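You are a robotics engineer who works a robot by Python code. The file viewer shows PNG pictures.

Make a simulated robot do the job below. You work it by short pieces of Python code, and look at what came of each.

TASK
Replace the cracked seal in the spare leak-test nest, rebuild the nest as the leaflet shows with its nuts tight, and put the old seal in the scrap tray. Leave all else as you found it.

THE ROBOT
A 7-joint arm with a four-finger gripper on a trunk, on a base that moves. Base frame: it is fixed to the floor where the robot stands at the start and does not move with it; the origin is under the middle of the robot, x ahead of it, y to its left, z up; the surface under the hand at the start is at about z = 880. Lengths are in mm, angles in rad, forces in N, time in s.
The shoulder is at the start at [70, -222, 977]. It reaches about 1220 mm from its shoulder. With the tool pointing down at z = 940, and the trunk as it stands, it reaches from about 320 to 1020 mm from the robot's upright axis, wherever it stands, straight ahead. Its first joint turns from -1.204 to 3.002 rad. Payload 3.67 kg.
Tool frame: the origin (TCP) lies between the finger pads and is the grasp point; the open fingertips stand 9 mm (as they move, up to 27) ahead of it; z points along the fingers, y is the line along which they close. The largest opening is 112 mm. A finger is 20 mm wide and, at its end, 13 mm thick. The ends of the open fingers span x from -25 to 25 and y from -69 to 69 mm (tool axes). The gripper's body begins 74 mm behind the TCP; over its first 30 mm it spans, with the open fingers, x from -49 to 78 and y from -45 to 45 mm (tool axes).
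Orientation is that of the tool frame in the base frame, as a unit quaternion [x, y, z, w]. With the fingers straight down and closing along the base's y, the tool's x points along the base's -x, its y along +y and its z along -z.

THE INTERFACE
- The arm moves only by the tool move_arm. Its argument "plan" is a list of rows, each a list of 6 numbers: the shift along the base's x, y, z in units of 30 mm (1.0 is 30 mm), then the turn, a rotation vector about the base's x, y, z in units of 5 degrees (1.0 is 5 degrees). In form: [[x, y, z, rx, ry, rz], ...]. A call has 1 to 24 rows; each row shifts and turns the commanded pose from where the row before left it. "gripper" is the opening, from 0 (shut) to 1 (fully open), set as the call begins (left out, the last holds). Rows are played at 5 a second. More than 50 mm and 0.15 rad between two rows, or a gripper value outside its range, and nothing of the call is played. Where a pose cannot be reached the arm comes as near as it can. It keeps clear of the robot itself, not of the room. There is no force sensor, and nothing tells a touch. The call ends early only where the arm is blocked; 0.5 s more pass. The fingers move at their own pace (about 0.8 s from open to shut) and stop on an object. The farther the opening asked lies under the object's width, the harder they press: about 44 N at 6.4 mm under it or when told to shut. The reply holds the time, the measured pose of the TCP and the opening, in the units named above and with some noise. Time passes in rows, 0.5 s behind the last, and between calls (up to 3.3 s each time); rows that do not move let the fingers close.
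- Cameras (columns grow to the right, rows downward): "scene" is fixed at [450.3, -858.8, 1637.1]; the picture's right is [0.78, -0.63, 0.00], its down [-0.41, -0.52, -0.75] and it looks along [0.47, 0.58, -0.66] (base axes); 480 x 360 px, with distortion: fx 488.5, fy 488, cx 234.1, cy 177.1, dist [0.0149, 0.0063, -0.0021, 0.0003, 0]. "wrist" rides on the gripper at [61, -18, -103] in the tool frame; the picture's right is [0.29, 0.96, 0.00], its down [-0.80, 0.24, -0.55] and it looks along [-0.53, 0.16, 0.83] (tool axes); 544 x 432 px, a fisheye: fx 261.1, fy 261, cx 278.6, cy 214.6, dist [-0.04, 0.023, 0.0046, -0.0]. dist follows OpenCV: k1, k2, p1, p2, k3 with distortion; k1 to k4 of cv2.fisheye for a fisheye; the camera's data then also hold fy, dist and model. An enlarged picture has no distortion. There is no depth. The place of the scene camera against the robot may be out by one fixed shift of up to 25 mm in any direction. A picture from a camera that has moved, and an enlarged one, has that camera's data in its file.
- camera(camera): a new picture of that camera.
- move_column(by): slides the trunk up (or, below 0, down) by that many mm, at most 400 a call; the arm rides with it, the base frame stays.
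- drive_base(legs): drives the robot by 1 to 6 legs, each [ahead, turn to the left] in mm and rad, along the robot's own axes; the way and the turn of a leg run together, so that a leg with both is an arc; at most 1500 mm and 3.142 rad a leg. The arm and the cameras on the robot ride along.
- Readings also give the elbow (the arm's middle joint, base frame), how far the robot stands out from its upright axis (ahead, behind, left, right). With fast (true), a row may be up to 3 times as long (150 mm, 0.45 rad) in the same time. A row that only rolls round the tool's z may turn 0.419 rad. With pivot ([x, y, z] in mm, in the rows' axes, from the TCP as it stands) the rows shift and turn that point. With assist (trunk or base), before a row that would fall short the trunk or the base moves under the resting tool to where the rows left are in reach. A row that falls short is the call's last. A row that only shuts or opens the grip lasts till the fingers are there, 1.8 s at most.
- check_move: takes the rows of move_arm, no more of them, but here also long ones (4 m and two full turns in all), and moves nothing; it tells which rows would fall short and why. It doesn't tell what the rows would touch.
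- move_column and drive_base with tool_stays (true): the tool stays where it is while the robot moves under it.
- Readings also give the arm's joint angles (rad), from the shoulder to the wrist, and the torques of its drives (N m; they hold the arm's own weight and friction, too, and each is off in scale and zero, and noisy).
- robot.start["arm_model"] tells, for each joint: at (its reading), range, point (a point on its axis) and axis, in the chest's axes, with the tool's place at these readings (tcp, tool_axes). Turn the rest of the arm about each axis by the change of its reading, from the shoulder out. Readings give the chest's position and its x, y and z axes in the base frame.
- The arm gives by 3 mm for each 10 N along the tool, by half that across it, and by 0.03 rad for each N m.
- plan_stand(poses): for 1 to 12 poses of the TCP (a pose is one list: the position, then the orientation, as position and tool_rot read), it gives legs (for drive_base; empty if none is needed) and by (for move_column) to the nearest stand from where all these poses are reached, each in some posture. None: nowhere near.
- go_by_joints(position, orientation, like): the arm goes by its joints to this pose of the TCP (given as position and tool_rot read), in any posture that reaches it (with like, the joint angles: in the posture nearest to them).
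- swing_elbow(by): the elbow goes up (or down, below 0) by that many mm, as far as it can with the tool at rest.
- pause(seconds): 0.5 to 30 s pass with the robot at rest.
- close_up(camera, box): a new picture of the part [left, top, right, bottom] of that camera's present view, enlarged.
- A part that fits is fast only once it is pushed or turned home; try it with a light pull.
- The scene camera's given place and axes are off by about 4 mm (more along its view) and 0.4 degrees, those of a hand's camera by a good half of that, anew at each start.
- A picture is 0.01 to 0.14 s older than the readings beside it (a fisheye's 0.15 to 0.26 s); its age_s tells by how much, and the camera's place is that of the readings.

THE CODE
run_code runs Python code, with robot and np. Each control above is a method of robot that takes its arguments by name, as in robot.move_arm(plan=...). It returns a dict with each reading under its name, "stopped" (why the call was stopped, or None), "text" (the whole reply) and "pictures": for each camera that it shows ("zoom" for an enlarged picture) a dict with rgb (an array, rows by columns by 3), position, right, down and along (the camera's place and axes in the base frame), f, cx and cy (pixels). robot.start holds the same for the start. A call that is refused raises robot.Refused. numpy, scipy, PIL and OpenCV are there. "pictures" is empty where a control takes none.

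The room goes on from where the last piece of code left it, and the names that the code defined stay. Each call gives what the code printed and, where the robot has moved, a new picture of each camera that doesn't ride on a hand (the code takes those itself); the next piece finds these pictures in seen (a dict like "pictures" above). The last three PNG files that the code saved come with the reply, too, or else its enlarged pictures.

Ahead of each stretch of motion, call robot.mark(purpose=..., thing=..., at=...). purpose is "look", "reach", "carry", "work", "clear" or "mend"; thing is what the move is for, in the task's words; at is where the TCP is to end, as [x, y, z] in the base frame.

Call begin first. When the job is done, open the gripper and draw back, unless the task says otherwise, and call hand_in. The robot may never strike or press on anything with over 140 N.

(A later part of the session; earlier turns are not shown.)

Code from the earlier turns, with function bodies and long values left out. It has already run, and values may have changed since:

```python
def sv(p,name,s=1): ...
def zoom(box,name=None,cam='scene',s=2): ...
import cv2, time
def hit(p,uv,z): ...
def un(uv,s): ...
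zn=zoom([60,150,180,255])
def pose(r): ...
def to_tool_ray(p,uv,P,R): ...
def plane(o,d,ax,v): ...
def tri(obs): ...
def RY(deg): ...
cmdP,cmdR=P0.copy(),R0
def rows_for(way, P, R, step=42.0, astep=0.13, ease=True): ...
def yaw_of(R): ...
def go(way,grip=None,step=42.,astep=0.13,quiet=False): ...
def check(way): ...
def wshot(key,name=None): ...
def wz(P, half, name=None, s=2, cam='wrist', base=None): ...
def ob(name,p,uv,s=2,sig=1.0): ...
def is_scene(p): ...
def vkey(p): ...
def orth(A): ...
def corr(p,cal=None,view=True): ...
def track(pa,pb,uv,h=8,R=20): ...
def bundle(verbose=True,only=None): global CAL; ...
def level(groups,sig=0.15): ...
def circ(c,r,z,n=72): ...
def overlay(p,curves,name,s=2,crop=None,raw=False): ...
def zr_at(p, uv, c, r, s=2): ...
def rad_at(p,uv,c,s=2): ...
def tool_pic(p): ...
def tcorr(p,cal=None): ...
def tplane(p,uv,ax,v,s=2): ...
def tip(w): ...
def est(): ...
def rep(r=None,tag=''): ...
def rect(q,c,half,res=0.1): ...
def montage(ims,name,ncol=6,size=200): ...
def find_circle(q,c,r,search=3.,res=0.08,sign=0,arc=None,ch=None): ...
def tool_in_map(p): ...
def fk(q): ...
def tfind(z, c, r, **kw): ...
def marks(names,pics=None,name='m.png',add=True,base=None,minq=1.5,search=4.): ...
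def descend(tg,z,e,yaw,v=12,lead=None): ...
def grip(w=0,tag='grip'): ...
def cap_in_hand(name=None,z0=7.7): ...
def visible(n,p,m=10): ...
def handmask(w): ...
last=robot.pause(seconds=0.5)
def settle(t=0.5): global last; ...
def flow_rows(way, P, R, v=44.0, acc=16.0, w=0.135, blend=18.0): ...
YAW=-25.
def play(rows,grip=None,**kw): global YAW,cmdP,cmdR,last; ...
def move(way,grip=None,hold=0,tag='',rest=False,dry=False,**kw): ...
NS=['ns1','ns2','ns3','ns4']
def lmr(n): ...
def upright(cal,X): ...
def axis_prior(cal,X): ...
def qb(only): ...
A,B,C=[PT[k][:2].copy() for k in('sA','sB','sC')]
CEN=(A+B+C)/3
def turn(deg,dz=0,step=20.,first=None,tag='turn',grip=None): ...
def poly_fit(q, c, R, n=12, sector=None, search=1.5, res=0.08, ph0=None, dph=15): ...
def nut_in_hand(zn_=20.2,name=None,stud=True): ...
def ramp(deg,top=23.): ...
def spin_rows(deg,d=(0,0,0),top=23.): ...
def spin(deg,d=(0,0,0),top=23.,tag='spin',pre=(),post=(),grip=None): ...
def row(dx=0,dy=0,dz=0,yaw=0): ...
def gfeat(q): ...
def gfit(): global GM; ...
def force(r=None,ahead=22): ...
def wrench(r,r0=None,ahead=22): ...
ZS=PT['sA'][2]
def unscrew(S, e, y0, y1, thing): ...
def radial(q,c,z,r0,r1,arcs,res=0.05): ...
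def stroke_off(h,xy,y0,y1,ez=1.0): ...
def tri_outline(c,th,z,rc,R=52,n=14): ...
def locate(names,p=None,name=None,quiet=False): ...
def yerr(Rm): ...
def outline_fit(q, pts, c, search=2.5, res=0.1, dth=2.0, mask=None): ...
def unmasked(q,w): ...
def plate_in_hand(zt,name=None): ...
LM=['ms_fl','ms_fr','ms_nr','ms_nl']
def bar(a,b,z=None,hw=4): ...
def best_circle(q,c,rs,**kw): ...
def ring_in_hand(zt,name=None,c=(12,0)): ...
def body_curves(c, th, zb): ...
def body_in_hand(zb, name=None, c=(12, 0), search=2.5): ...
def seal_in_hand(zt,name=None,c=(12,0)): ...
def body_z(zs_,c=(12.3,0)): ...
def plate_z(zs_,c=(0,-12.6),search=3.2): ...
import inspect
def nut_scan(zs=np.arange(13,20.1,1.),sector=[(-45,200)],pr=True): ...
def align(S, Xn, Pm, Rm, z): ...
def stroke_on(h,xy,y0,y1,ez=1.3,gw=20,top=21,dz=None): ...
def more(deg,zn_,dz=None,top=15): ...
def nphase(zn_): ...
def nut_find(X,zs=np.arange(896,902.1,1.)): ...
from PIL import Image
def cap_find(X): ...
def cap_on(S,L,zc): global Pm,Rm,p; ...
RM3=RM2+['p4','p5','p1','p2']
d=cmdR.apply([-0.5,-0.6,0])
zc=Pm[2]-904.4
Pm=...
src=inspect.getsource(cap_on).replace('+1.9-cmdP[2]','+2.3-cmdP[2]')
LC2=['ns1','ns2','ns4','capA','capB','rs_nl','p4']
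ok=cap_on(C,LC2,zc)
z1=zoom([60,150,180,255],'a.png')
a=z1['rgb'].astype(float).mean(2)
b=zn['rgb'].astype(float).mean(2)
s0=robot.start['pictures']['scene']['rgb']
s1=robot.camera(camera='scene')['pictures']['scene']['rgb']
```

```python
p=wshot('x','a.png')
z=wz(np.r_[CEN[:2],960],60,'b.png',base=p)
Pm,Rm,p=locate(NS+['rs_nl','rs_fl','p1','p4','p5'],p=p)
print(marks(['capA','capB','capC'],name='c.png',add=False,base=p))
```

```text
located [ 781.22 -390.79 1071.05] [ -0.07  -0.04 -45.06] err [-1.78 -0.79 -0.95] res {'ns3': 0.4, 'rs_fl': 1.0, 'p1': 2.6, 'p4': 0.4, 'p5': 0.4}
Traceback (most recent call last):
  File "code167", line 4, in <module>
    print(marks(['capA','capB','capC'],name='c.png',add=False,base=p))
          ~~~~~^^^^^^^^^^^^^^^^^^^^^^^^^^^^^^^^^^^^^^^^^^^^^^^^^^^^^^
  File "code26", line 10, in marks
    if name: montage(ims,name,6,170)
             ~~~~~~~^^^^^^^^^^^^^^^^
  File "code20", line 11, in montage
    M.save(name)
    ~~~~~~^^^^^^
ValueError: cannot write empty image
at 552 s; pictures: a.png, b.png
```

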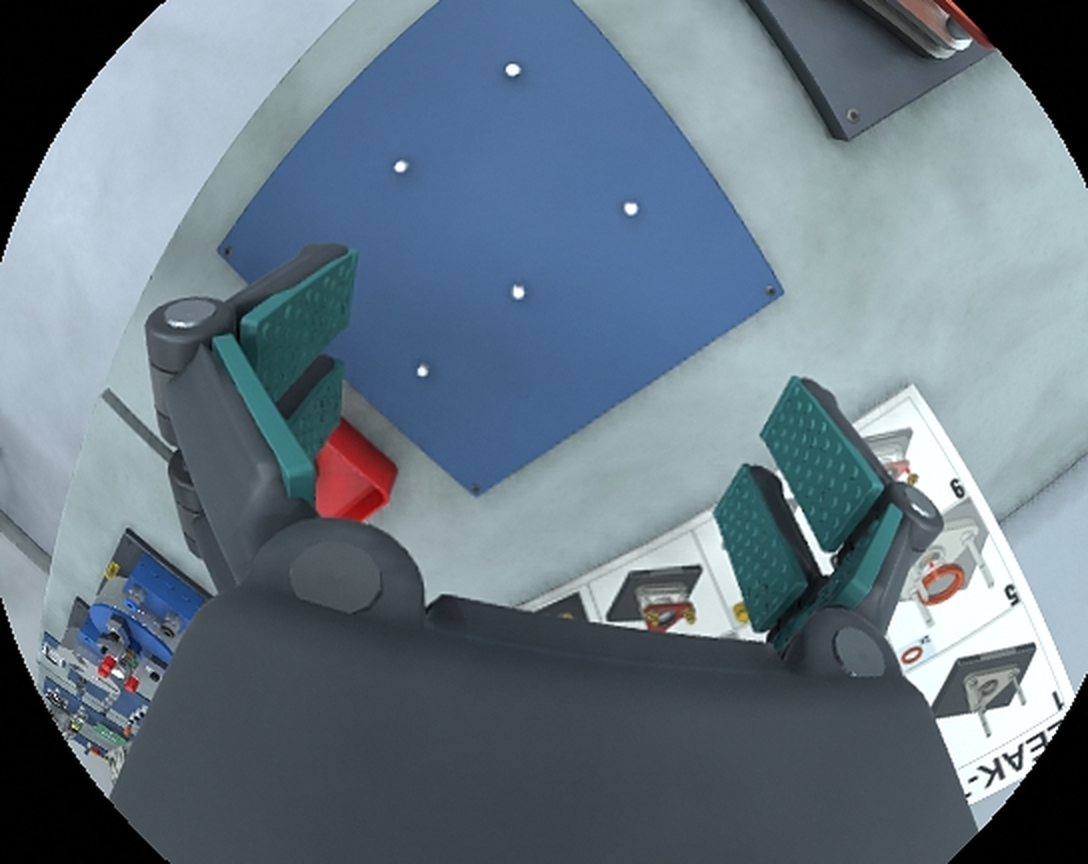

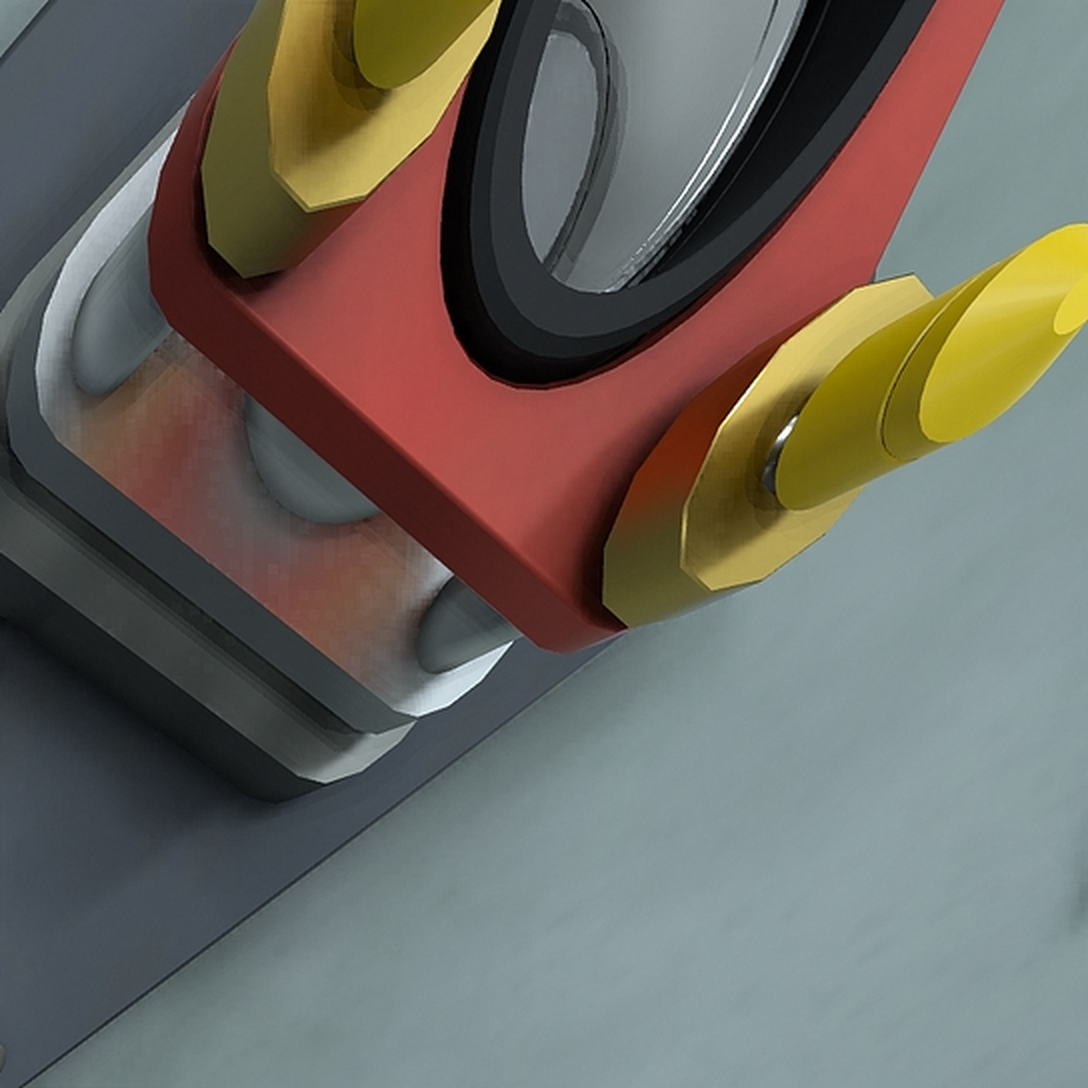

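```python
def outl(S):
    c=np.array(S[:2]); return [circ(c,2.5,994.4,16),circ(c,8,988.3,40),circ(c,8,975.3,40),circ(c,14,970.6,60)]
z=zoom([395,0,475,45],None,'wrist'); overlay(corr(z),outl(B)+outl(C),'a.png',2,raw=True)
z=zoom([98,182,122,206],None); 
im=np.hstack([cv2.resize(z['rgb'],(576,576),interpolation=cv2.INTER_CUBIC),cv2.resize(zn['rgb'][int(round((182-150)*4-31)):int(round((206-150)*4-31)),(98-60)*4:(122-60)*4],(576,576),interpolation=cv2.INTER_CUBIC)]); Image.fromarray(im).save('b.png')
```

```text
at 552 s; pictures: a.png, b.png
```

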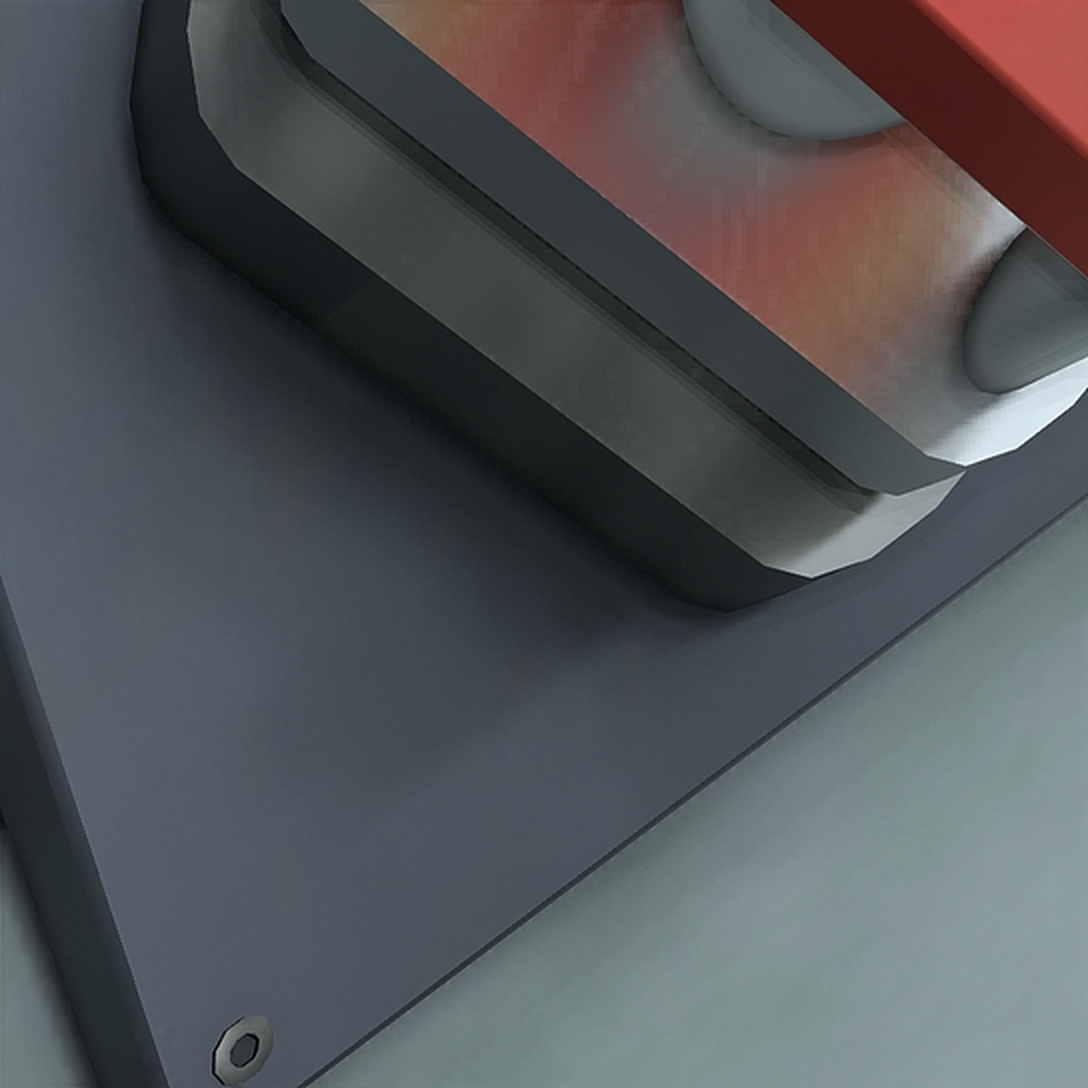

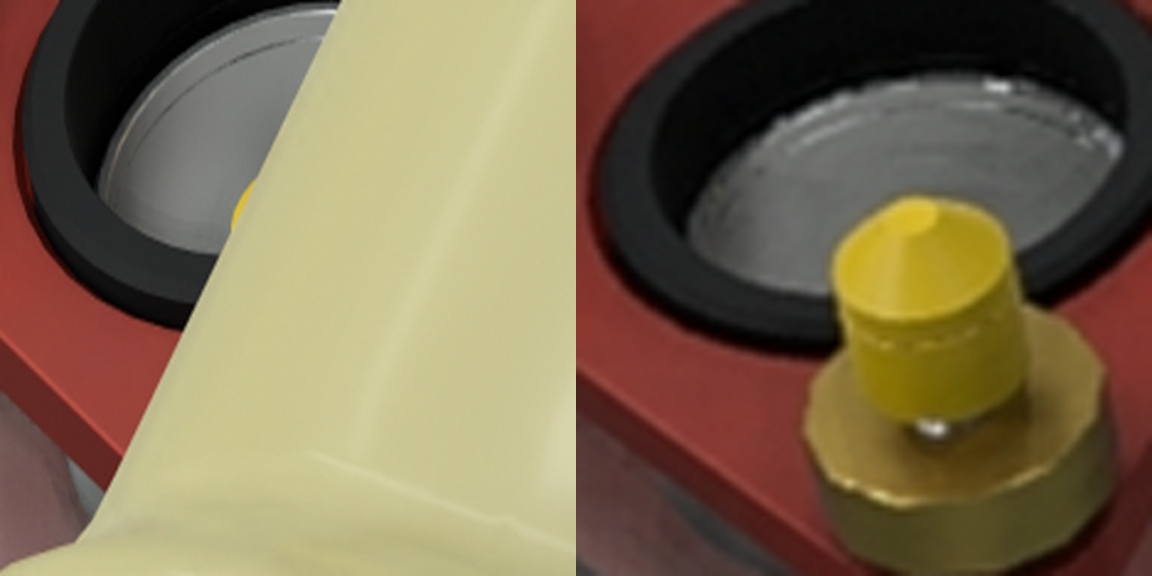

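```python
p=robot.camera(camera='wrist')['pictures']['wrist']
z=wz(np.r_[CEN[:2],960],60,base=p); overlay(corr(z),outl(B)+outl(C),'a.png',2,raw=True)
```

```text
at 552 s; pictures: a.png
```

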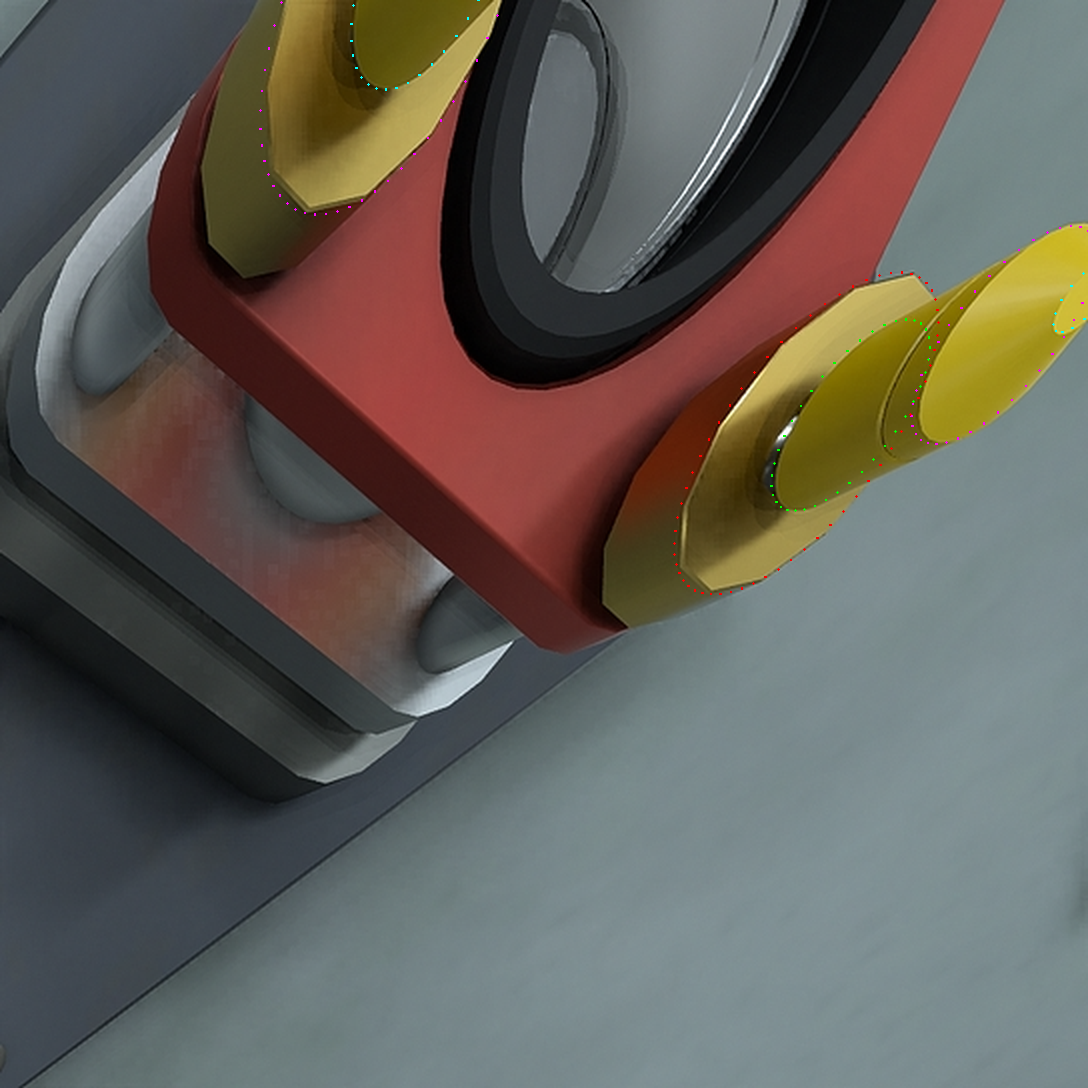

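Request:
hand_in()

```text
Handed in.
```

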